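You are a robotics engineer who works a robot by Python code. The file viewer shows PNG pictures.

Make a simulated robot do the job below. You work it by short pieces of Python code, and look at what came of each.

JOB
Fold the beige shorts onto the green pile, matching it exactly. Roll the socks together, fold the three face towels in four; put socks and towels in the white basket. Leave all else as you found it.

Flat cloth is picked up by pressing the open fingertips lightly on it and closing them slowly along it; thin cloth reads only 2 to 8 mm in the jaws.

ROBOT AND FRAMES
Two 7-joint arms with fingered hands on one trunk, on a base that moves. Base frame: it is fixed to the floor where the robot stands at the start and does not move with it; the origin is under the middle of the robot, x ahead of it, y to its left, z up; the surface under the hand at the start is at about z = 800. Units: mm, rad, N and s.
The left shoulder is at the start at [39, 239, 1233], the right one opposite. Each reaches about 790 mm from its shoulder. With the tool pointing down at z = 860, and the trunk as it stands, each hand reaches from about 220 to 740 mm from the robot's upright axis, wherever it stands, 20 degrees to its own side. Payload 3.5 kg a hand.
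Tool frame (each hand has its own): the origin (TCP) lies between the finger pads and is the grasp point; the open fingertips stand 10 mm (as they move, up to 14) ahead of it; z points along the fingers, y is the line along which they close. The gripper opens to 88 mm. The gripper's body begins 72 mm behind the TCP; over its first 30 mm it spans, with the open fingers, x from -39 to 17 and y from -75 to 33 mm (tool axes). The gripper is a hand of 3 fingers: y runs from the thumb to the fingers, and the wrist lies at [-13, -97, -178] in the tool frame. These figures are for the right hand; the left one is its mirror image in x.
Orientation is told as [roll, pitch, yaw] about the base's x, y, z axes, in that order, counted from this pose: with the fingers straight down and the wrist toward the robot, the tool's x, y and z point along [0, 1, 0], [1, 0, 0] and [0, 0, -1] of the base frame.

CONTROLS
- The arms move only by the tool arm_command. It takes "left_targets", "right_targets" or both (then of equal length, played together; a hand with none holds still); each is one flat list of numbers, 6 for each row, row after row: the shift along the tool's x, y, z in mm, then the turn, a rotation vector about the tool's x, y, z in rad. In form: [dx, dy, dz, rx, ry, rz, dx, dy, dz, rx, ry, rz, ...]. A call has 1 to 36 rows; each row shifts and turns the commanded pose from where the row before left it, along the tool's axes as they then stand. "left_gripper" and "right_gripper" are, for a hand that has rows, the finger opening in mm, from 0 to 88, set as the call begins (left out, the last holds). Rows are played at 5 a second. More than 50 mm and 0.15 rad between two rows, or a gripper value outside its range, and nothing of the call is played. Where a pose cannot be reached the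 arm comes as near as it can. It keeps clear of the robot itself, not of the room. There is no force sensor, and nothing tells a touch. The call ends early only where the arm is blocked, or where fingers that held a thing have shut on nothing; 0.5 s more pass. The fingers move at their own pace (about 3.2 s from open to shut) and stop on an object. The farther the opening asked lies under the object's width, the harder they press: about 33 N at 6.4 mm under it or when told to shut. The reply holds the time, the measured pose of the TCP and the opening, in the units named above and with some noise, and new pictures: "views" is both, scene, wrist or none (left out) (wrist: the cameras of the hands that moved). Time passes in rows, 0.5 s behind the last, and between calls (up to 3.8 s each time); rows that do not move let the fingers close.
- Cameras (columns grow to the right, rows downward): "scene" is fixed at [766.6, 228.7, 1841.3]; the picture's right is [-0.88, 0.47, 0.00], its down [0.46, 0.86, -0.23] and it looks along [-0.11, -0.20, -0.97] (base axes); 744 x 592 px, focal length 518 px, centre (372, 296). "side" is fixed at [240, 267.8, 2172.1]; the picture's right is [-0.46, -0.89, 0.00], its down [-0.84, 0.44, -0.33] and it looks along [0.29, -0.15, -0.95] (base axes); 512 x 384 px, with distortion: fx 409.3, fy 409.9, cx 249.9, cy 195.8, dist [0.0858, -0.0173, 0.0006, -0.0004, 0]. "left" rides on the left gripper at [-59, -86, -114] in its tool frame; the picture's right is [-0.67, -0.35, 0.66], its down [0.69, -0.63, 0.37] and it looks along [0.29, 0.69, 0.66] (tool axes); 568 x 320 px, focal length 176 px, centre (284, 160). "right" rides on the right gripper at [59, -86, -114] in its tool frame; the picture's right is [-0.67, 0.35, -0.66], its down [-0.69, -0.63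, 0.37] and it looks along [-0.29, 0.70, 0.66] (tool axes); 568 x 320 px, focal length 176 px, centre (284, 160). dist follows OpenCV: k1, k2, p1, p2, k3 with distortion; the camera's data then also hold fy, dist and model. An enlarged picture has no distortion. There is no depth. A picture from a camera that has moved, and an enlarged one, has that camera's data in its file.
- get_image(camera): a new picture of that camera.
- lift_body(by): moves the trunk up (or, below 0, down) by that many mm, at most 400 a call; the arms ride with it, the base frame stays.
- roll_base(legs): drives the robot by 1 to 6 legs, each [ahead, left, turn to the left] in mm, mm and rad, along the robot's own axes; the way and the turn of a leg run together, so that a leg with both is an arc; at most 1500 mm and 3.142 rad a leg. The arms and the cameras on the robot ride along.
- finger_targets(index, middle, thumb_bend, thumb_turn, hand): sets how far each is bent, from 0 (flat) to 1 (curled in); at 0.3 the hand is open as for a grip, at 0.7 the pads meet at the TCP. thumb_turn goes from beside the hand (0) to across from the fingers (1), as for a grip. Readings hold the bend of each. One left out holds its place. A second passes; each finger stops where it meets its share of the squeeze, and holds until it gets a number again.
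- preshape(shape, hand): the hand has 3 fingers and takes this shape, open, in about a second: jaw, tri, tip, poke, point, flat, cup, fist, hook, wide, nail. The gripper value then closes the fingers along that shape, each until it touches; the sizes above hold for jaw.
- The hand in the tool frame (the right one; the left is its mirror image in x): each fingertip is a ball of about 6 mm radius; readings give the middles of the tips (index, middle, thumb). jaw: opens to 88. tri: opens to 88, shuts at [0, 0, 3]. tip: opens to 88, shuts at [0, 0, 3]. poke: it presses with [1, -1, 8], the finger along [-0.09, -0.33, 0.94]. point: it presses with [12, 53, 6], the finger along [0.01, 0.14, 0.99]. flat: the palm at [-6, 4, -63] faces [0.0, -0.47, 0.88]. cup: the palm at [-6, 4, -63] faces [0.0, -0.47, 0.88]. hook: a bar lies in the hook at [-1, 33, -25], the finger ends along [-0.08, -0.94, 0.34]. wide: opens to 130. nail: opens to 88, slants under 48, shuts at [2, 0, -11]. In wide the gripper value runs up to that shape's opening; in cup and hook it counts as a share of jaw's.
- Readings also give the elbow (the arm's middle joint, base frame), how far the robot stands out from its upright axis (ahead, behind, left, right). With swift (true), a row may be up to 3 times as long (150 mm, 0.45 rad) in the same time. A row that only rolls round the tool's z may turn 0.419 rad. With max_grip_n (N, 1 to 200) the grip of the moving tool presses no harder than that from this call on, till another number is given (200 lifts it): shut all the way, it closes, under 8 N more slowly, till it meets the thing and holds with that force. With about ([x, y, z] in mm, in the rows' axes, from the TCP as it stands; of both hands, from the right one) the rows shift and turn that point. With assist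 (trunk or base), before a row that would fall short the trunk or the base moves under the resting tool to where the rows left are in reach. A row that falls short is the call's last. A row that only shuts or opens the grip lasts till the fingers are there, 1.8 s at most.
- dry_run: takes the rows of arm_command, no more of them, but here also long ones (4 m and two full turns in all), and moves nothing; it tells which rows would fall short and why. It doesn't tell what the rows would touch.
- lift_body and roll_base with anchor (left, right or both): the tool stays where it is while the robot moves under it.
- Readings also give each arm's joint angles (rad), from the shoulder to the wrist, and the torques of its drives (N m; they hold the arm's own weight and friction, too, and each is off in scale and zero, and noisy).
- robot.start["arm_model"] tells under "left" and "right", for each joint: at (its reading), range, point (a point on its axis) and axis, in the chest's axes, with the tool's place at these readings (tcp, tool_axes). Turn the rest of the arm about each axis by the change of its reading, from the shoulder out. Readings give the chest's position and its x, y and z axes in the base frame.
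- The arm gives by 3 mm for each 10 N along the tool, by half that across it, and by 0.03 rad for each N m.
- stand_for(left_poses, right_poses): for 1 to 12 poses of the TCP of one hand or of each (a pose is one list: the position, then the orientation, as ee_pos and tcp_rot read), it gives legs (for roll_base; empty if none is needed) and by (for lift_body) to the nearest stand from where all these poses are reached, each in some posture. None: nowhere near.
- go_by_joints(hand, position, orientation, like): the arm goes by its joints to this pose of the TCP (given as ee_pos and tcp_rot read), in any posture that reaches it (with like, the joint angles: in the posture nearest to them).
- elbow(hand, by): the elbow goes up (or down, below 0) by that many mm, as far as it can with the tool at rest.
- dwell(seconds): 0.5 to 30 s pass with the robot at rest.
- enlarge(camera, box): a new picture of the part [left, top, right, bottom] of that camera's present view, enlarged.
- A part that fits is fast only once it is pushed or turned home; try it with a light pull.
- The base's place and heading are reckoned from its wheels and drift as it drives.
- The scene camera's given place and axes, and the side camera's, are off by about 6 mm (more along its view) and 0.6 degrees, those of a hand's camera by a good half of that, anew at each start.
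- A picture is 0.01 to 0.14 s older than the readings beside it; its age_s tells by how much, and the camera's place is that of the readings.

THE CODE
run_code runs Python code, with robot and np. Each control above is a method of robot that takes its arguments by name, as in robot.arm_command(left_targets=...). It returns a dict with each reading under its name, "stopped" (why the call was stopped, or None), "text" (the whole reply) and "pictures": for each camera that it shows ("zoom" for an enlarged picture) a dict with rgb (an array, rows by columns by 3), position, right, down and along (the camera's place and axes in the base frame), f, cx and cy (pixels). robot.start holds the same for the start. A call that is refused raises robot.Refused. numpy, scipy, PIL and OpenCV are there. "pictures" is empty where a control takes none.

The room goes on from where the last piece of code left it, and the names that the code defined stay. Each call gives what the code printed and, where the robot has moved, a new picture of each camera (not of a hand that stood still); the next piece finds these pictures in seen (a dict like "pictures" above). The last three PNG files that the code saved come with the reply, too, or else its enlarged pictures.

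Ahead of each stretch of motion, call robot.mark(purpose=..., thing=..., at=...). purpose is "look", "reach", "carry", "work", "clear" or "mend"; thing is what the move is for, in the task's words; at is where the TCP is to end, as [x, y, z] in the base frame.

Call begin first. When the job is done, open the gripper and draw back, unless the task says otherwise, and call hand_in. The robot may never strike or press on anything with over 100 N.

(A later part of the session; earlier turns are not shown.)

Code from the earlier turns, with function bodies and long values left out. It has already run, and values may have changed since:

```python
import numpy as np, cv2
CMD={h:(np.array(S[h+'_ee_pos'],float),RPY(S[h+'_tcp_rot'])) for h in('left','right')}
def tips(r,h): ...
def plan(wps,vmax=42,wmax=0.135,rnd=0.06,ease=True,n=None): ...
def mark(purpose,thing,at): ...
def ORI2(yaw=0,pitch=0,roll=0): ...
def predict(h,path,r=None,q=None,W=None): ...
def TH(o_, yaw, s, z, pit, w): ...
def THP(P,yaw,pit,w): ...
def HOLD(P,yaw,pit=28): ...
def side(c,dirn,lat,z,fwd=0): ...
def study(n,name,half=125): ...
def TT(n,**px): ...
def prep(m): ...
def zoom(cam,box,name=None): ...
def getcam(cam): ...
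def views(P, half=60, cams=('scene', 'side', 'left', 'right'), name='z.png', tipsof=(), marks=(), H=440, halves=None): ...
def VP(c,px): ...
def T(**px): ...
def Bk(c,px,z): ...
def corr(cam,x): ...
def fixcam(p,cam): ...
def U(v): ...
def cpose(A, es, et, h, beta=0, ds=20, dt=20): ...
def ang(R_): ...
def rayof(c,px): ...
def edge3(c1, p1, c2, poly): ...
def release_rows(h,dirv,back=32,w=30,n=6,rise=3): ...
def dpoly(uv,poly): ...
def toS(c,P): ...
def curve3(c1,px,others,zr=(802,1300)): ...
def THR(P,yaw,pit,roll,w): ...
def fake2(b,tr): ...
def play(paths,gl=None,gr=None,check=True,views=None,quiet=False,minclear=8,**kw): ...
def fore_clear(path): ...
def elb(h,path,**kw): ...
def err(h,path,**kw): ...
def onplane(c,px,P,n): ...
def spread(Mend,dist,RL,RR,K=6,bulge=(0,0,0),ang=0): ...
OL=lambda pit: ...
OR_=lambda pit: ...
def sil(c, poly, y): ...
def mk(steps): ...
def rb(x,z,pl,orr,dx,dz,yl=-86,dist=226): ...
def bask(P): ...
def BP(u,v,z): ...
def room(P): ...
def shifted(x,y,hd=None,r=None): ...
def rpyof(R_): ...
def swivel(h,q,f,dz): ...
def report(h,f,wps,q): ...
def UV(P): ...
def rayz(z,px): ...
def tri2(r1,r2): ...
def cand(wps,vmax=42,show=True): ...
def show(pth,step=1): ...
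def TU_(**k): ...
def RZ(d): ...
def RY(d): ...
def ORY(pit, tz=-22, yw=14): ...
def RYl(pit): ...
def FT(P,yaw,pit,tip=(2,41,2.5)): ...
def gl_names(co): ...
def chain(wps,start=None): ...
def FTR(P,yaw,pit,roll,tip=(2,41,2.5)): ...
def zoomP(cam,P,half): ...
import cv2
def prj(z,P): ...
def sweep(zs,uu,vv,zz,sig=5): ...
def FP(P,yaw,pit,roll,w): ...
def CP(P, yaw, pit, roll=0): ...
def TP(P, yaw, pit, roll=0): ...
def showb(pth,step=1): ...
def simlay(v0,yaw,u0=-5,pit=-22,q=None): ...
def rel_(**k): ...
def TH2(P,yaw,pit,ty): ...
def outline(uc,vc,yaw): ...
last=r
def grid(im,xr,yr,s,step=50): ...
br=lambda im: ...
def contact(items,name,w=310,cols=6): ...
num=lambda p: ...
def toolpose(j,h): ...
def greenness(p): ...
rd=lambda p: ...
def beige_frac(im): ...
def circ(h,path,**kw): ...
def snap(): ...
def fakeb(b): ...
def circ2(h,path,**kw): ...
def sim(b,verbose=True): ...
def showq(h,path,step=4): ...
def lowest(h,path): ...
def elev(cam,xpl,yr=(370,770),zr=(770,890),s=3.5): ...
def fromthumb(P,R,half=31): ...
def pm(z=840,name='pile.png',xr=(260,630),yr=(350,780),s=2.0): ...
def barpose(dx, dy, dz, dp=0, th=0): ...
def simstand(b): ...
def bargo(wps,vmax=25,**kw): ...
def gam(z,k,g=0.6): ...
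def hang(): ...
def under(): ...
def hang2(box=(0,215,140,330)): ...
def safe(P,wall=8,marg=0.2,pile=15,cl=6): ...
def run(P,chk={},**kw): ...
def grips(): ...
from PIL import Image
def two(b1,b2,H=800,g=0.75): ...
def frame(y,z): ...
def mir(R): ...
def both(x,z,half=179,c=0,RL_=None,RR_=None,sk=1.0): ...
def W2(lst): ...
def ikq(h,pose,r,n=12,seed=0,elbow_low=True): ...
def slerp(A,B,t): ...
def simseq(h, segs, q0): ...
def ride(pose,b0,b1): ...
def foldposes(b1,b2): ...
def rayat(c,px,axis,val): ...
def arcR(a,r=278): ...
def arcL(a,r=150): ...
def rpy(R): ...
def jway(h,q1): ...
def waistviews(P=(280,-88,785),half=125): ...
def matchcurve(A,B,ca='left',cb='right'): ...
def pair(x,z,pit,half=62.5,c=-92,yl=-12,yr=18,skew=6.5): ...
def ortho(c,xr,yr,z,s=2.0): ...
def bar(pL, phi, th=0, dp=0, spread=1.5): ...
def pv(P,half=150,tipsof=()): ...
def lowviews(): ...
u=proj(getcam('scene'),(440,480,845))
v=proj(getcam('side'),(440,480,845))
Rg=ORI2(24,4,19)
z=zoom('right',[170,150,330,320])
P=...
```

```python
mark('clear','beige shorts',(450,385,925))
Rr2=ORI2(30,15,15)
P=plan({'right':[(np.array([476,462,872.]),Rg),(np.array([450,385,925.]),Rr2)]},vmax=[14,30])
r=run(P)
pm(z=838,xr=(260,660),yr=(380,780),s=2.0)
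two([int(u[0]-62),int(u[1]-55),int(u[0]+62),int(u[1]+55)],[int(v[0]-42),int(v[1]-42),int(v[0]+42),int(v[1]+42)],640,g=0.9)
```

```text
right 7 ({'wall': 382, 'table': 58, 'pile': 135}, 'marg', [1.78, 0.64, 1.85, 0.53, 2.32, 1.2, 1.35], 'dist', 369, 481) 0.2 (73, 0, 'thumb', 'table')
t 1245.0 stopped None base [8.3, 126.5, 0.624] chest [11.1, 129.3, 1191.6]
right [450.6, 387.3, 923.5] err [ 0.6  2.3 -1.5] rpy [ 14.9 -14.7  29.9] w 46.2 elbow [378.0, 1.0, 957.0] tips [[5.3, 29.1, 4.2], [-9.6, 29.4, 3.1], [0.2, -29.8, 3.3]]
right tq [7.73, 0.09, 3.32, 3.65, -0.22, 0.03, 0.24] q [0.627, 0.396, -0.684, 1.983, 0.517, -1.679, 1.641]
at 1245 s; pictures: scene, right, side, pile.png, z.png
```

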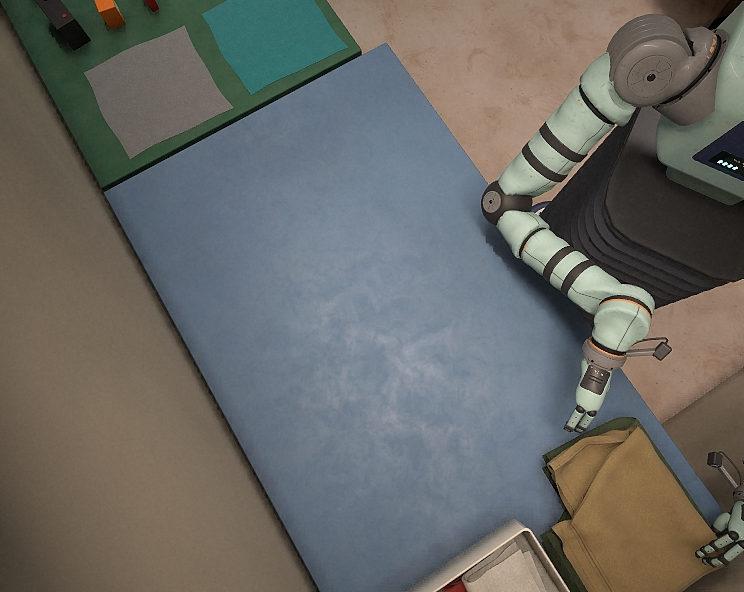

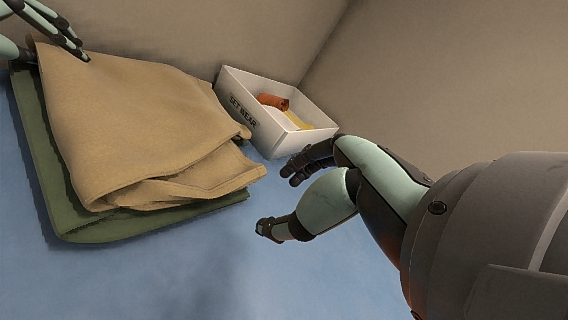

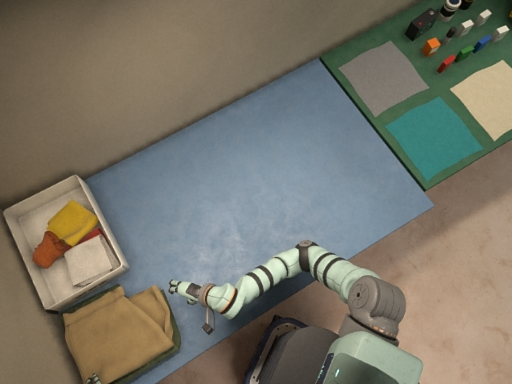

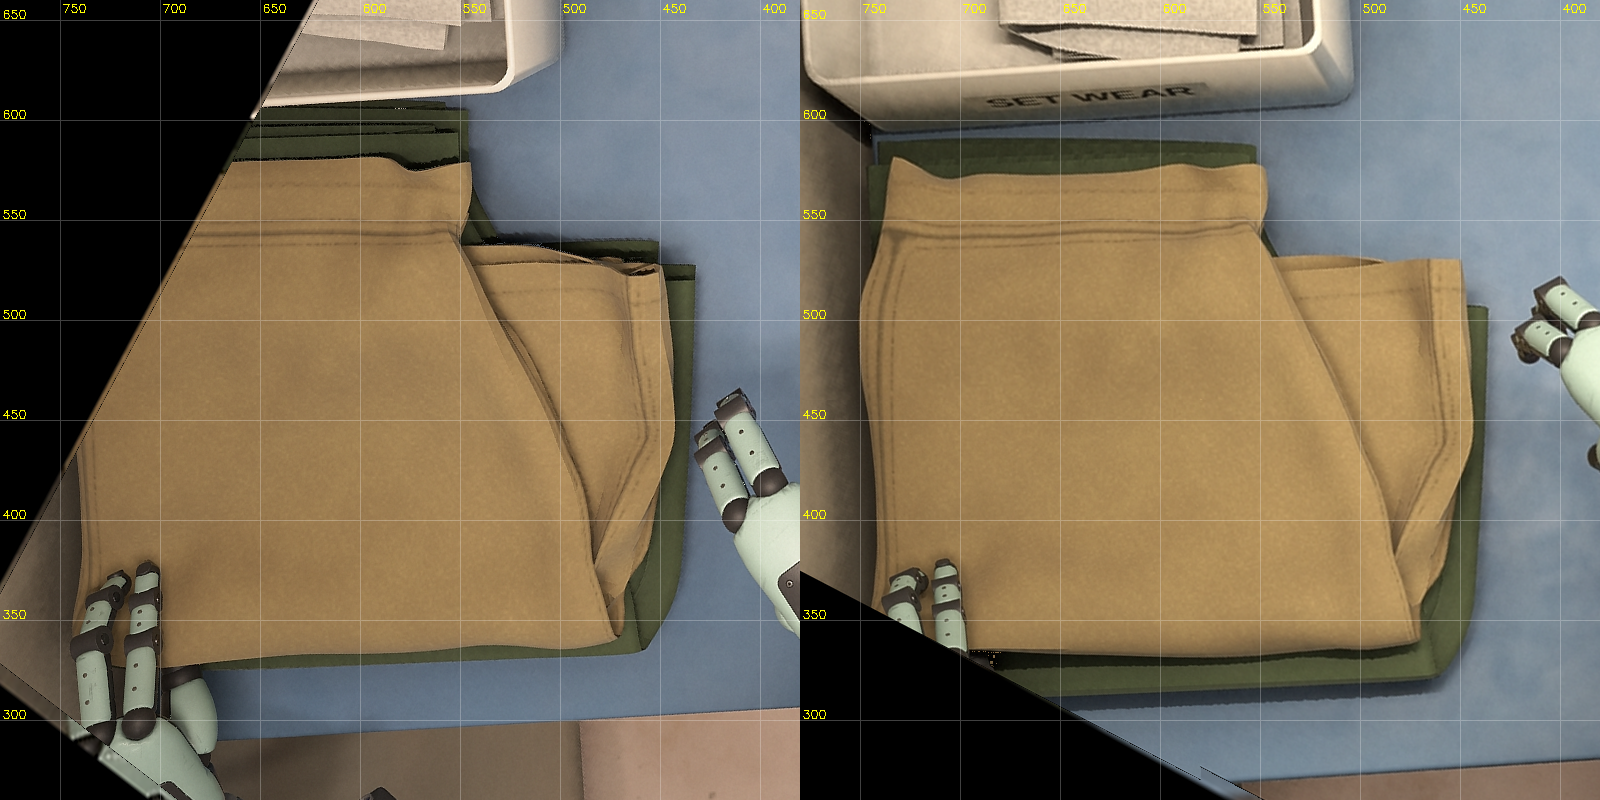

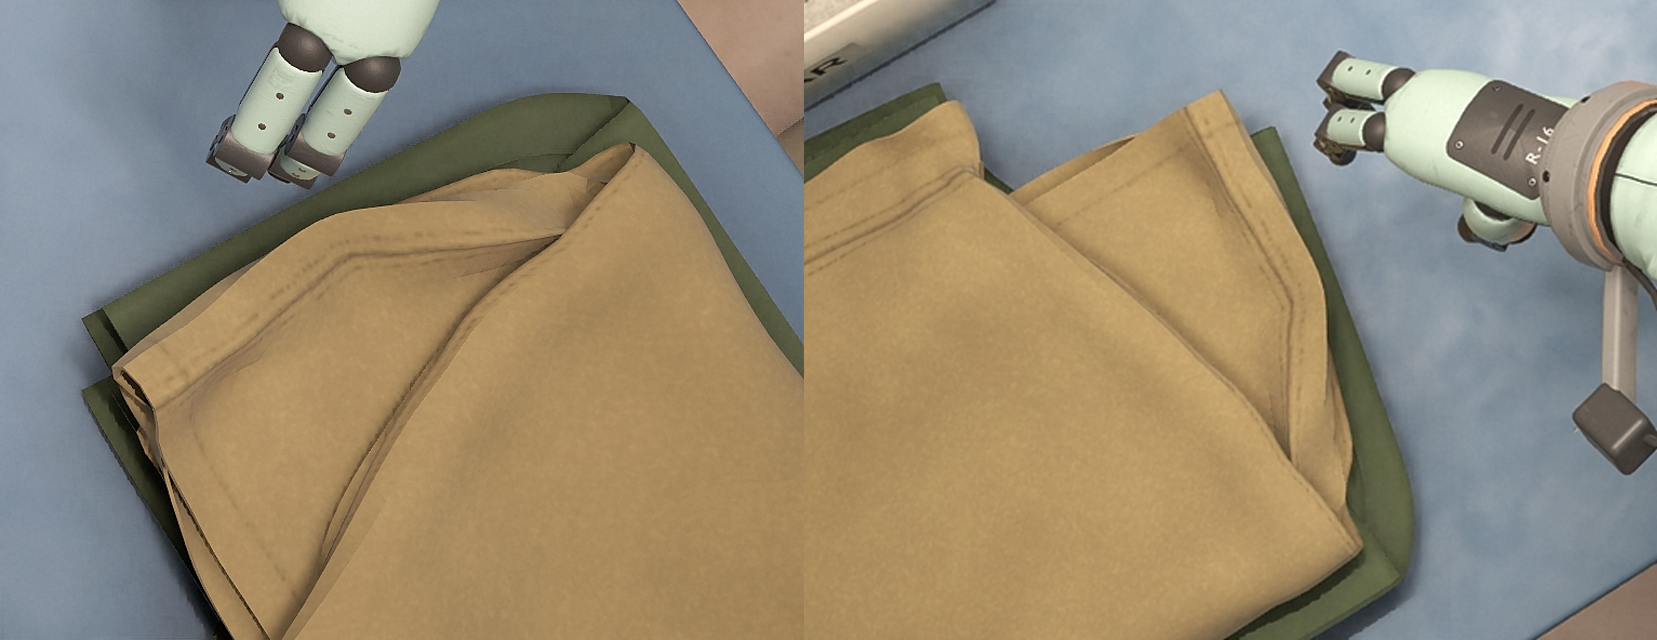

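```python
pL,RL=CMD['left']
dl=np.array([-np.cos(np.radians(18)),-np.sin(np.radians(18)),0])
PL=[(pL+[0,0,z],RL) for z in (0,0.7,1.5,2.5,3.5,4)]
for s,dz in [(3,4),(9,4),(18,4),(30,4),(43,5),(56,7),(67,12)]: PL.append((pL+dl*s+[0,0,dz],RL))
try: safe({'left':PL})
except Exception as e: print(e)
keep=CMD['left']; CMD['left']=PL[-1]
for tgt,o in [((265,640,950),(18,50,4)),((280,630,965),(18,45,4)),((270,640,960),(20,55,4))]:
    P2=plan({'left':[(np.array(tgt,float),ORI2(*o))]},vmax=25)
    CMD['left']=keep
    try: safe({'left':PL+P2['left']})
    except Exception as e: print(e)
    print([np.round(J[3]) for q,J in predict('left',PL+P2['left'])][::3])
    CMD['left']=PL[-1]
CMD['left']=keep
print(PL[-1][0])
```

```text
left 13 ({'wall': 27, 'table': 134, 'pile': 109}, 'marg', [1.35, 0.99, 2.07, 1.02, 2.23, 2.39, 2.8], 'dist', 470, 518) 0.4 (20, 0, 'cam', 'table')
left 19 ({'wall': 13, 'table': 134, 'pile': 109}, 'marg', [1.16, 0.82, 2.07, 0.45, 2.09, 2.37, 2.77], 'dist', 352, 518) 0.4 (20, 0, 'cam', 'table')
[array([-76., 542., 956.]), array([-77., 542., 956.]), array([-81., 541., 955.]), array([-109.,  535.,  950.]), array([-148.,  525.,  949.]), array([-172.,  487.,  931.]), array([-168.,  448.,  912.])]
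left 20 ({'wall': 12, 'table': 134, 'pile': 109}, 'marg', [1.22, 0.74, 2.07, 0.4, 2.09, 2.1, 2.77], 'dist', 338, 518) 0.4 (20, 0, 'cam', 'table')
[array([-76., 542., 956.]), array([-77., 542., 956.]), array([-81., 541., 955.]), array([-109.,  535.,  950.]), array([-148.,  525.,  949.]), array([-162.,  489.,  929.]), array([-138.,  446.,  906.])]
left 19 ({'wall': 13, 'table': 134, 'pile': 109}, 'marg', [1.15, 0.75, 2.07, 0.46, 2.11, 2.39, 2.74], 'dist', 354, 518) 0.4 (20, 0, 'cam', 'table')
[array([-76., 542., 956.]), array([-77., 542., 956.]), array([-81., 541., 955.]), array([-109.,  535.,  950.]), array([-148.,  525.,  949.]), array([-168.,  482.,  927.]), array([-158.,  432.,  905.])]
[303.27921341 683.29586138 868.        ]
at 1245 s; pictures: none, as the robot has not moved
```

```python
mark('clear','beige shorts',(270,640,960))
r=run({'left':PL},gl=36)
pm(z=842,xr=(260,660),yr=(380,780),s=2.0)
```

```text
left 13 ({'wall': 27, 'table': 134, 'pile': 109}, 'marg', [1.35, 0.99, 2.07, 1.02, 2.23, 2.39, 2.8], 'dist', 470, 518) 0.4 (20, 0, 'cam', 'table')
t 1249.3 stopped None base [8.3, 126.5, 0.624] chest [10.5, 129.2, 1192.1]
left [303.8, 685.9, 866.0] err [ 0.5  2.6 -2. ] rpy [  3.4 -61.3  16.4] w 37.4 elbow [-148.0, 529.0, 953.0] tips [[-5.0, 23.6, 2.5], [9.5, 24.5, 2.6], [-0.8, -24.3, 1.7]]
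left tq [8.1, 5.91, 3.8, 3.44, -0.08, 0.63, -0.08] q [0.211, 0.682, -0.407, 1.48, 0.654, 0.426, -0.211]
at 1249 s; pictures: scene, left, side, pile.png
```

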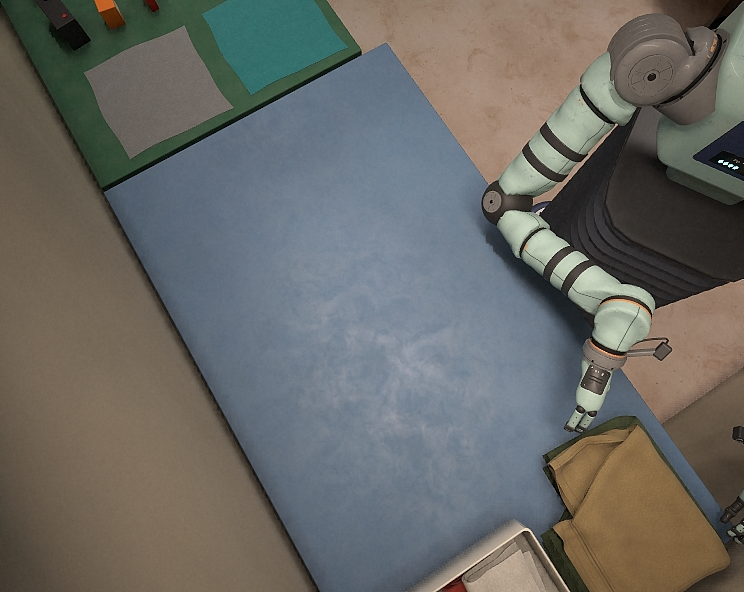

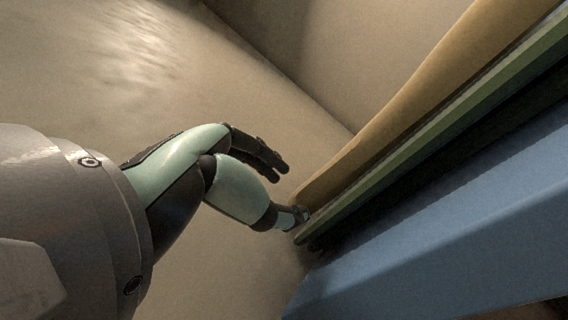

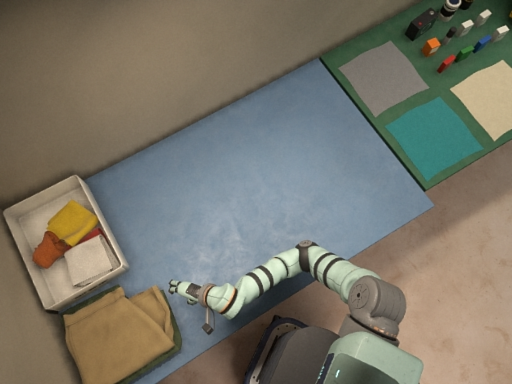

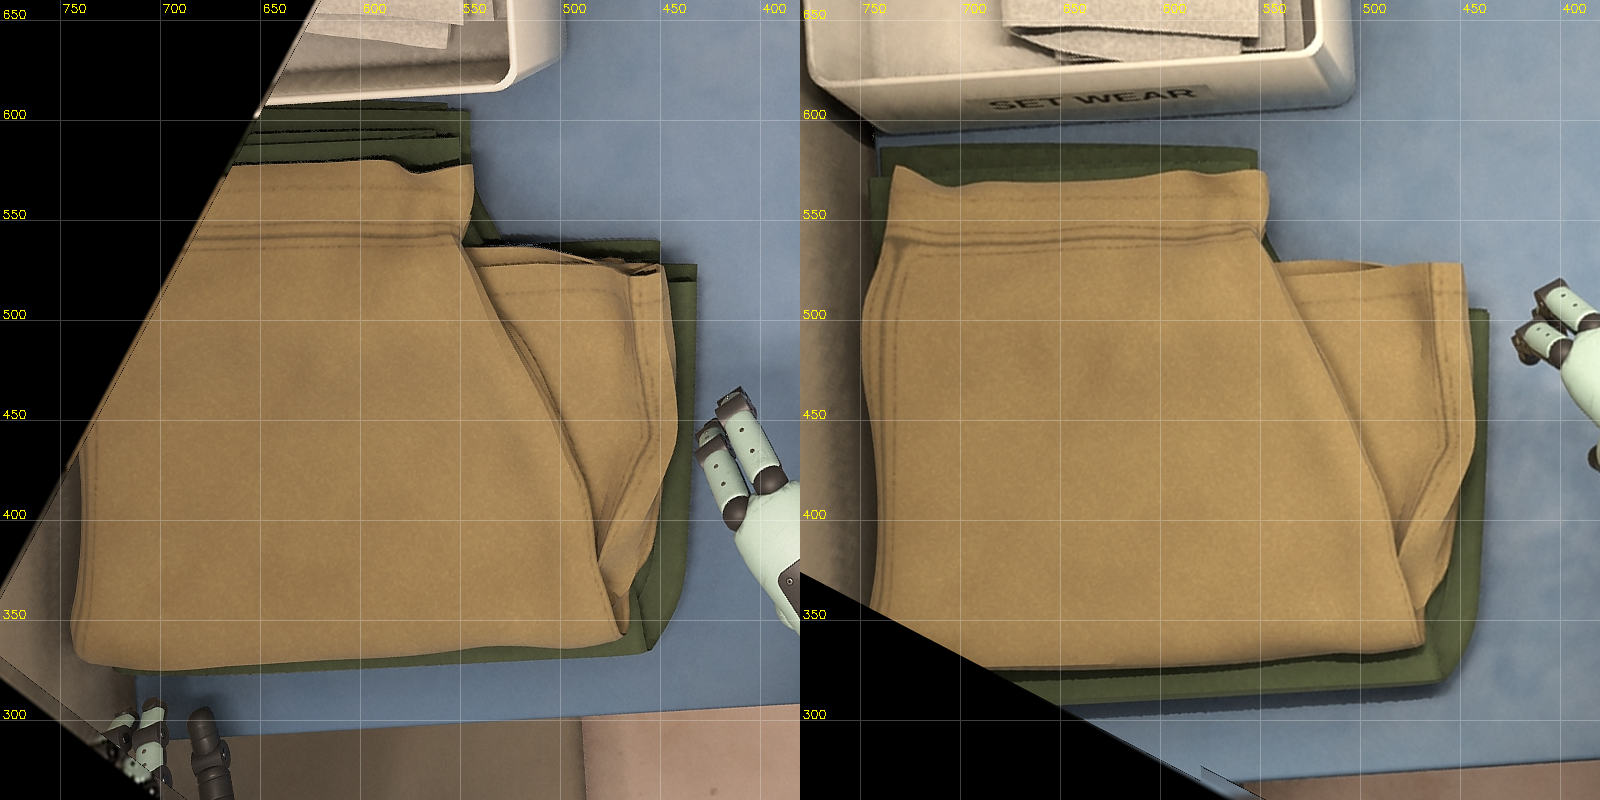

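```python
mark('clear','beige shorts',(262,640,958))
P=plan({'left':[(np.array([262,640,958.]),ORI2(20,55,4))],'right':[(np.array([510,310,950.]),ORI2(28,22,10))]},vmax=14)
safe(P)
print([np.round(J[3]) for q,J in predict('right',P['right'])][::2])
print([np.round(J[3]) for q,J in predict('left',P['left'])][::2])
```

```text
left 10 ({'wall': 14, 'table': 165, 'pile': 140}, 'marg', [1.13, 0.76, 2.18, 0.45, 2.07, 2.48, 2.71], 'dist', 352, 468) 0.2 (41, 0, 'palm', 'wallL')
right 10 ({'wall': 413, 'table': 53, 'pile': 196}, 'marg', [1.69, 0.81, 1.88, 0.38, 2.35, 1.2, 1.37], 'dist', 334, 369) 0.2 (142, 0, 'thumb', 'table')
[array([379.,  -3., 958.]), array([383., -18., 960.]), array([388., -35., 964.]), array([393., -53., 969.]), array([397., -68., 974.])]
[array([-151.,  526.,  950.]), array([-165.,  509.,  942.]), array([-173.,  482.,  929.]), array([-172.,  454.,  916.]), array([-167.,  432.,  907.])]
at 1249 s; pictures: none, as the robot has not moved
```

```python
P=plan({'left':[(np.array([262,643,955.]),ORI2(20,56,4))],'right':[(np.array([525,345,965.]),ORI2(28,25,10))]},vmax=12)
r=run(P,gl=88,gr=88)
print(r['stopped'],last['left_grip_width'],last['right_grip_width'])
two([380,392,744,592],[0,165,200,384],520,g=0.9)
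```

```text
left 11 ({'wall': 14, 'table': 164, 'pile': 140}, 'marg', [1.13, 0.78, 2.18, 0.48, 2.08, 2.47, 2.71], 'dist', 358, 468) 0.1 (41, 0, 'palm', 'wallL')
right 11 ({'wall': 411, 'table': 57, 'pile': 195}, 'marg', [1.77, 0.81, 1.88, 0.48, 2.35, 1.2, 1.37], 'dist', 359, 369) 0.2 (142, 0, 'thumb', 'table')
t 1252.0 stopped None base [8.3, 126.5, 0.624] chest [10.7, 128.9, 1191.6]
left [262.9, 645.9, 953.4] err [ 0.9  2.9 -1.6] rpy [  3.6 -55.8  20.1] w 82.3 elbow [-173.0, 439.0, 911.0] tips [[-4.8, 47.9, 2.9], [9.9, 49.3, 4.7], [0.5, -50.6, 1.4]]
right [525.6, 347.4, 964.3] err [ 0.6  2.4 -0.7] rpy [ 10.2 -24.9  27.9] w 81.3 elbow [407.0, -37.0, 980.0] tips [[5.2, 48.3, 2.6], [-9.0, 49.6, 3.2], [-0.7, -49.7, 0.9]]
left tq [5.22, 3.19, 2.73, 4.81, -0.03, 0.56, -0.07] q [-0.023, 0.403, 0.024, 2.033, 0.757, -0.316, -0.195]
right tq [7.47, 1.76, 3.67, 3.9, -0.3, 0.03, 0.21] q [0.637, 0.567, -0.613, 2.03, 0.445, -1.599, 1.578]
None 82.3 81.3
at 1252 s; pictures: scene, right, left, side, z.png
```

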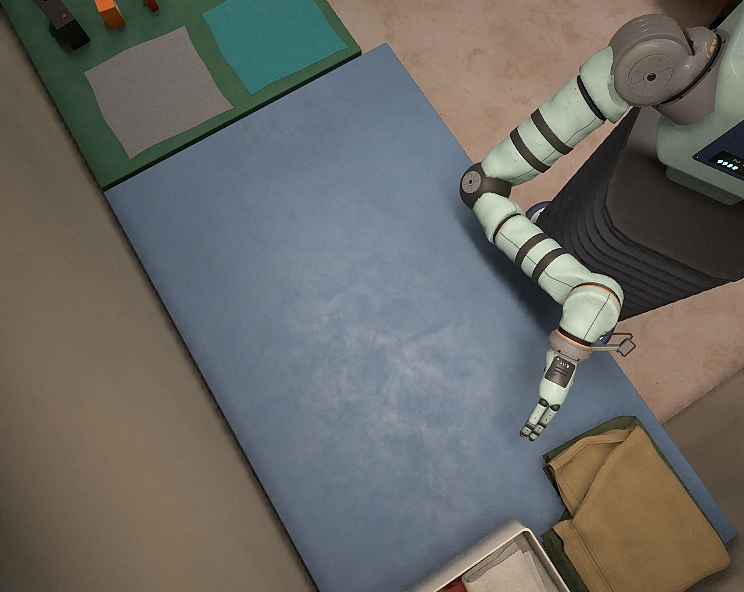

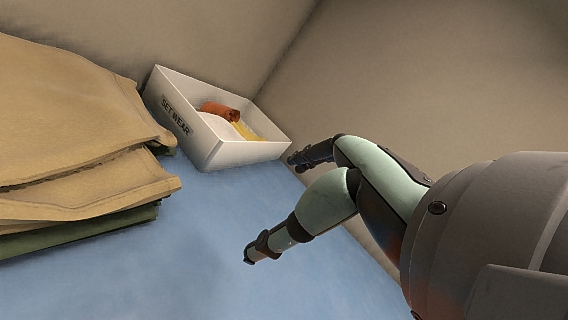

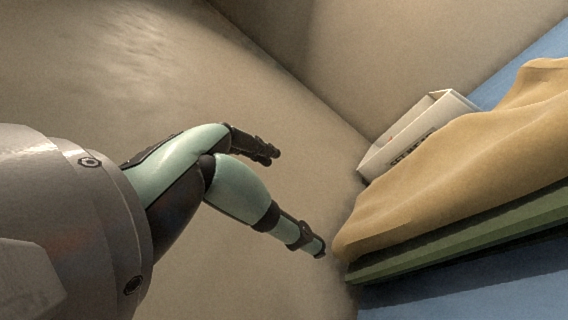

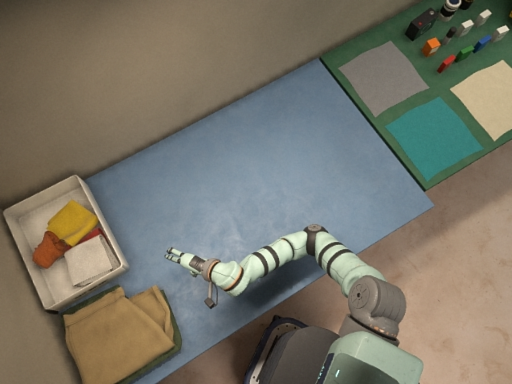

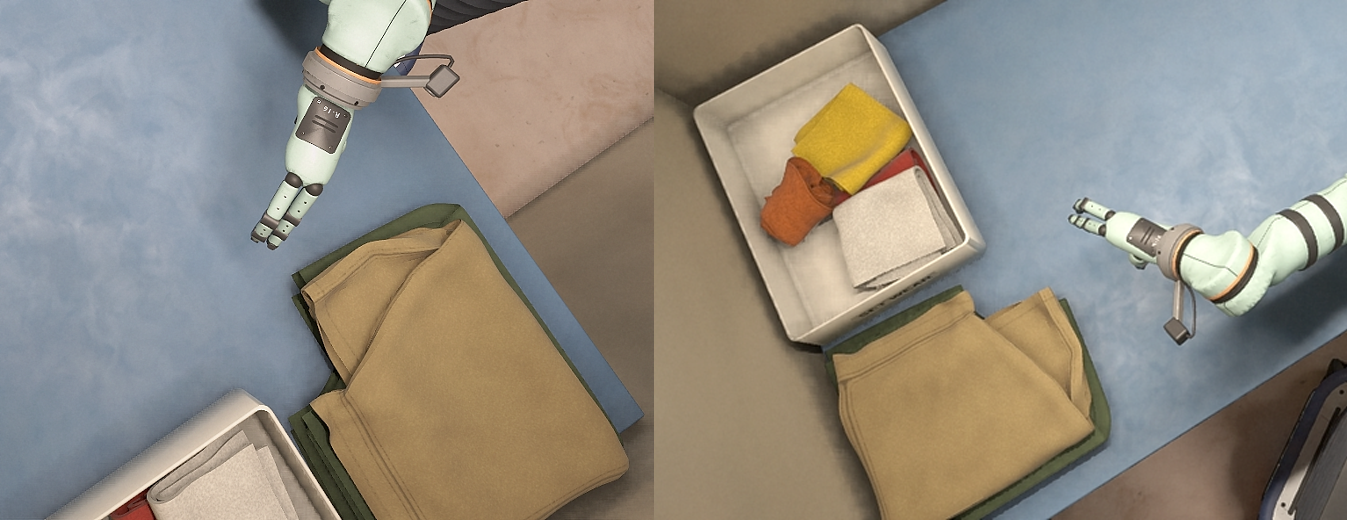

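```python
robot.dwell(seconds=2)
a=robot.start['pictures']['side']['rgb']; b=robot.get_image(camera='side')['pictures']['side']['rgb']
c=robot.start['pictures']['scene']['rgb']; d_=robot.get_image(camera='scene')['pictures']['scene']['rgb']
top=np.hstack([cv2.resize(a,(744,558)),cv2.resize(b,(744,558))]); bot=np.hstack([c,d_])
Image.fromarray(np.vstack([top,bot])).save('cmp.png')
pm(z=838,xr=(290,630),yr=(400,780),s=2.0)
z=zoom('side',[0,170,135,315]); Image.fromarray(gam(z,700/z['rgb'].shape[0],0.9)).save('b.png')
```

```text
at 1259 s; pictures: scene, side, cmp.png, pile.png, b.png
```

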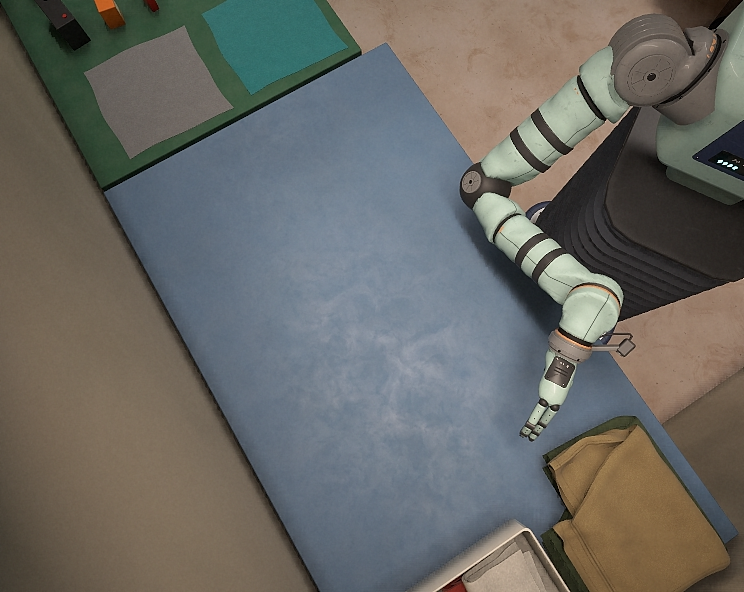

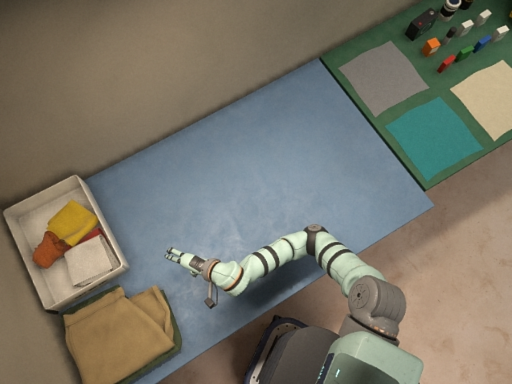

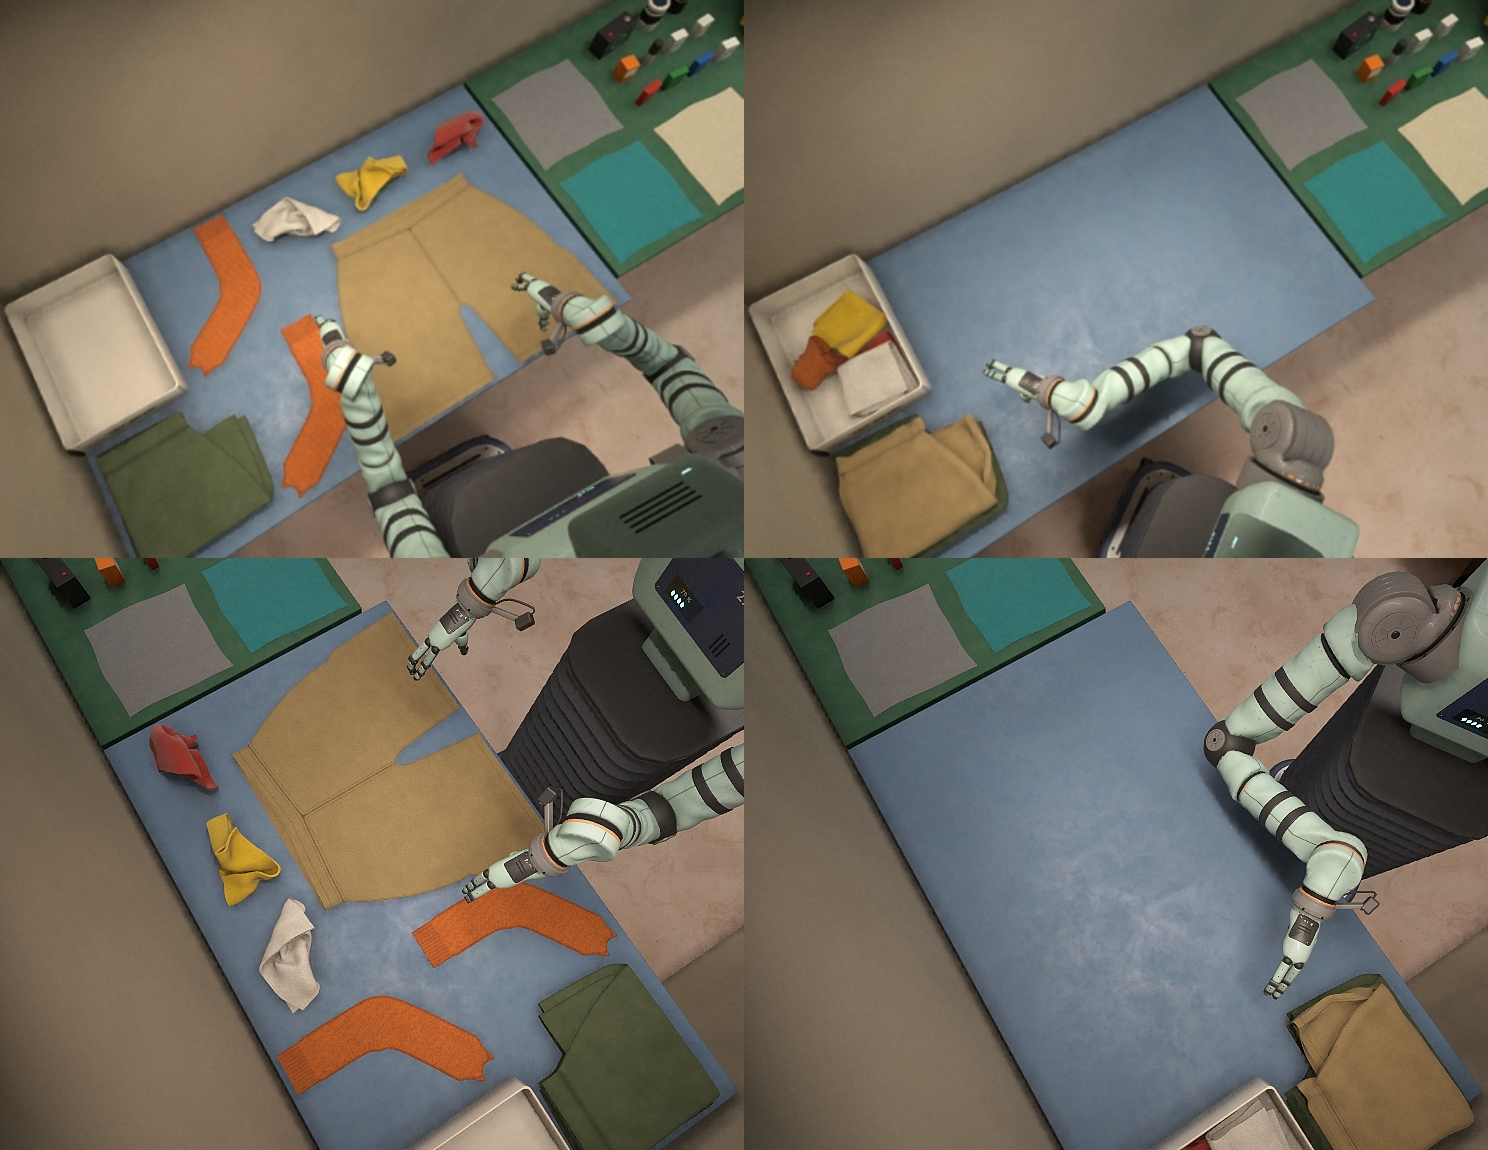

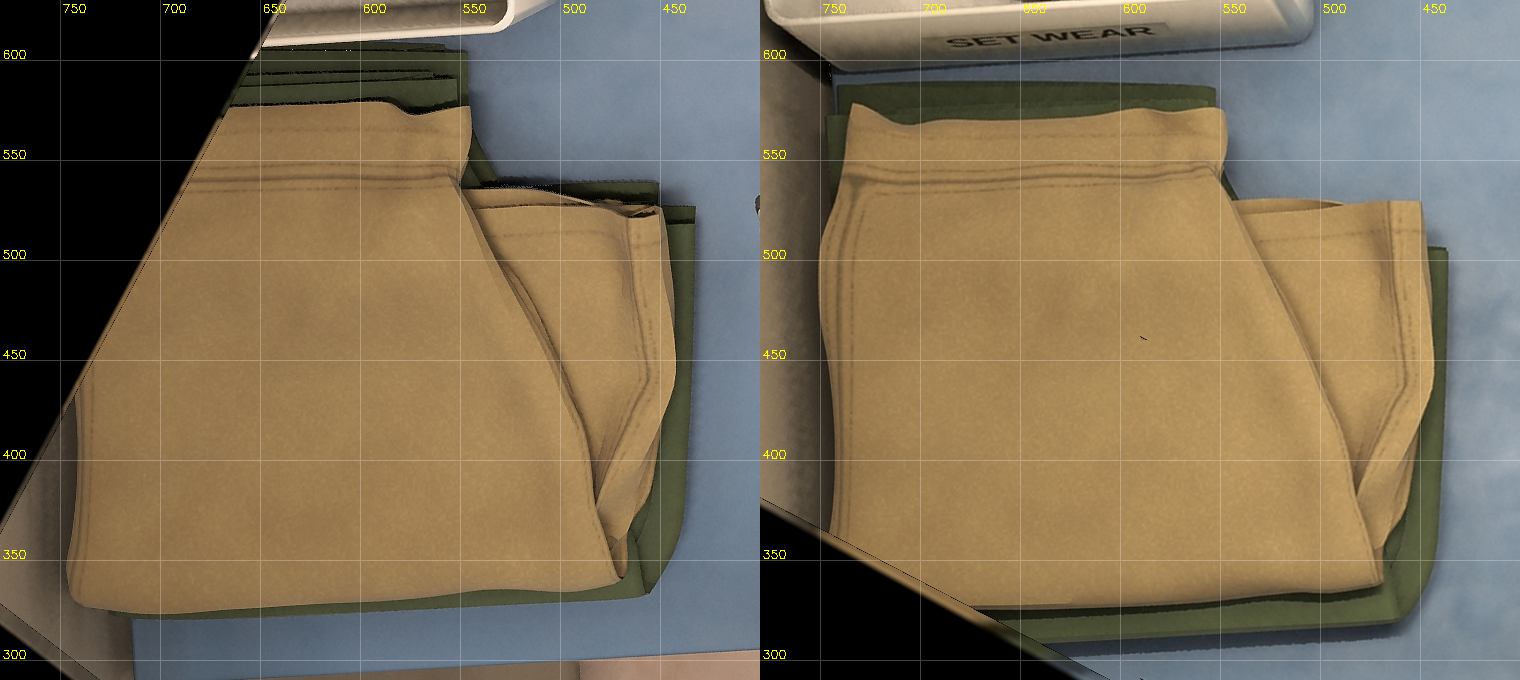

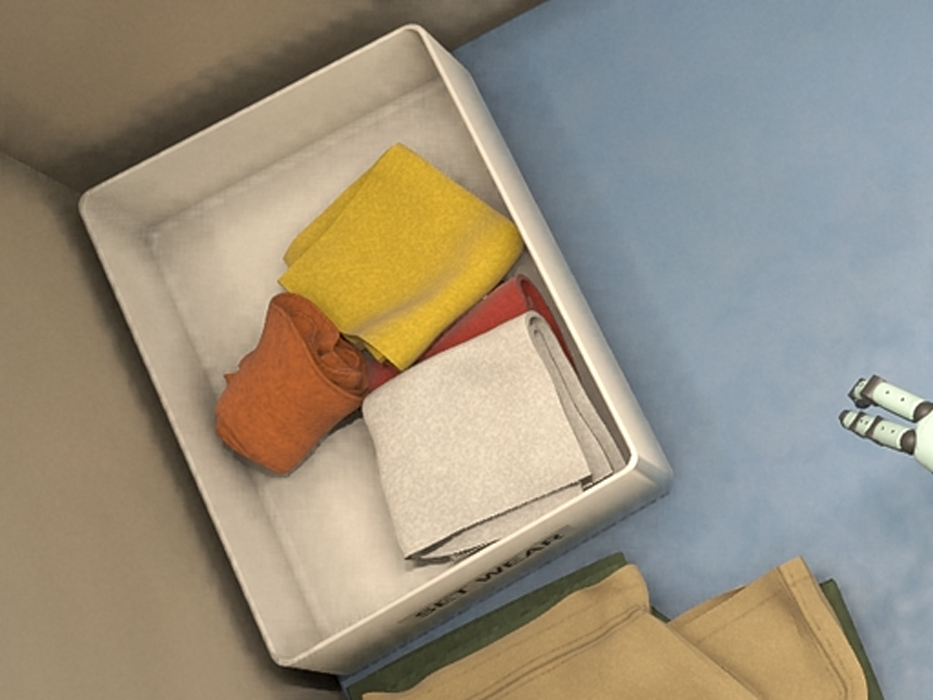

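Request:
hand_in()

```text
Handed in.
```

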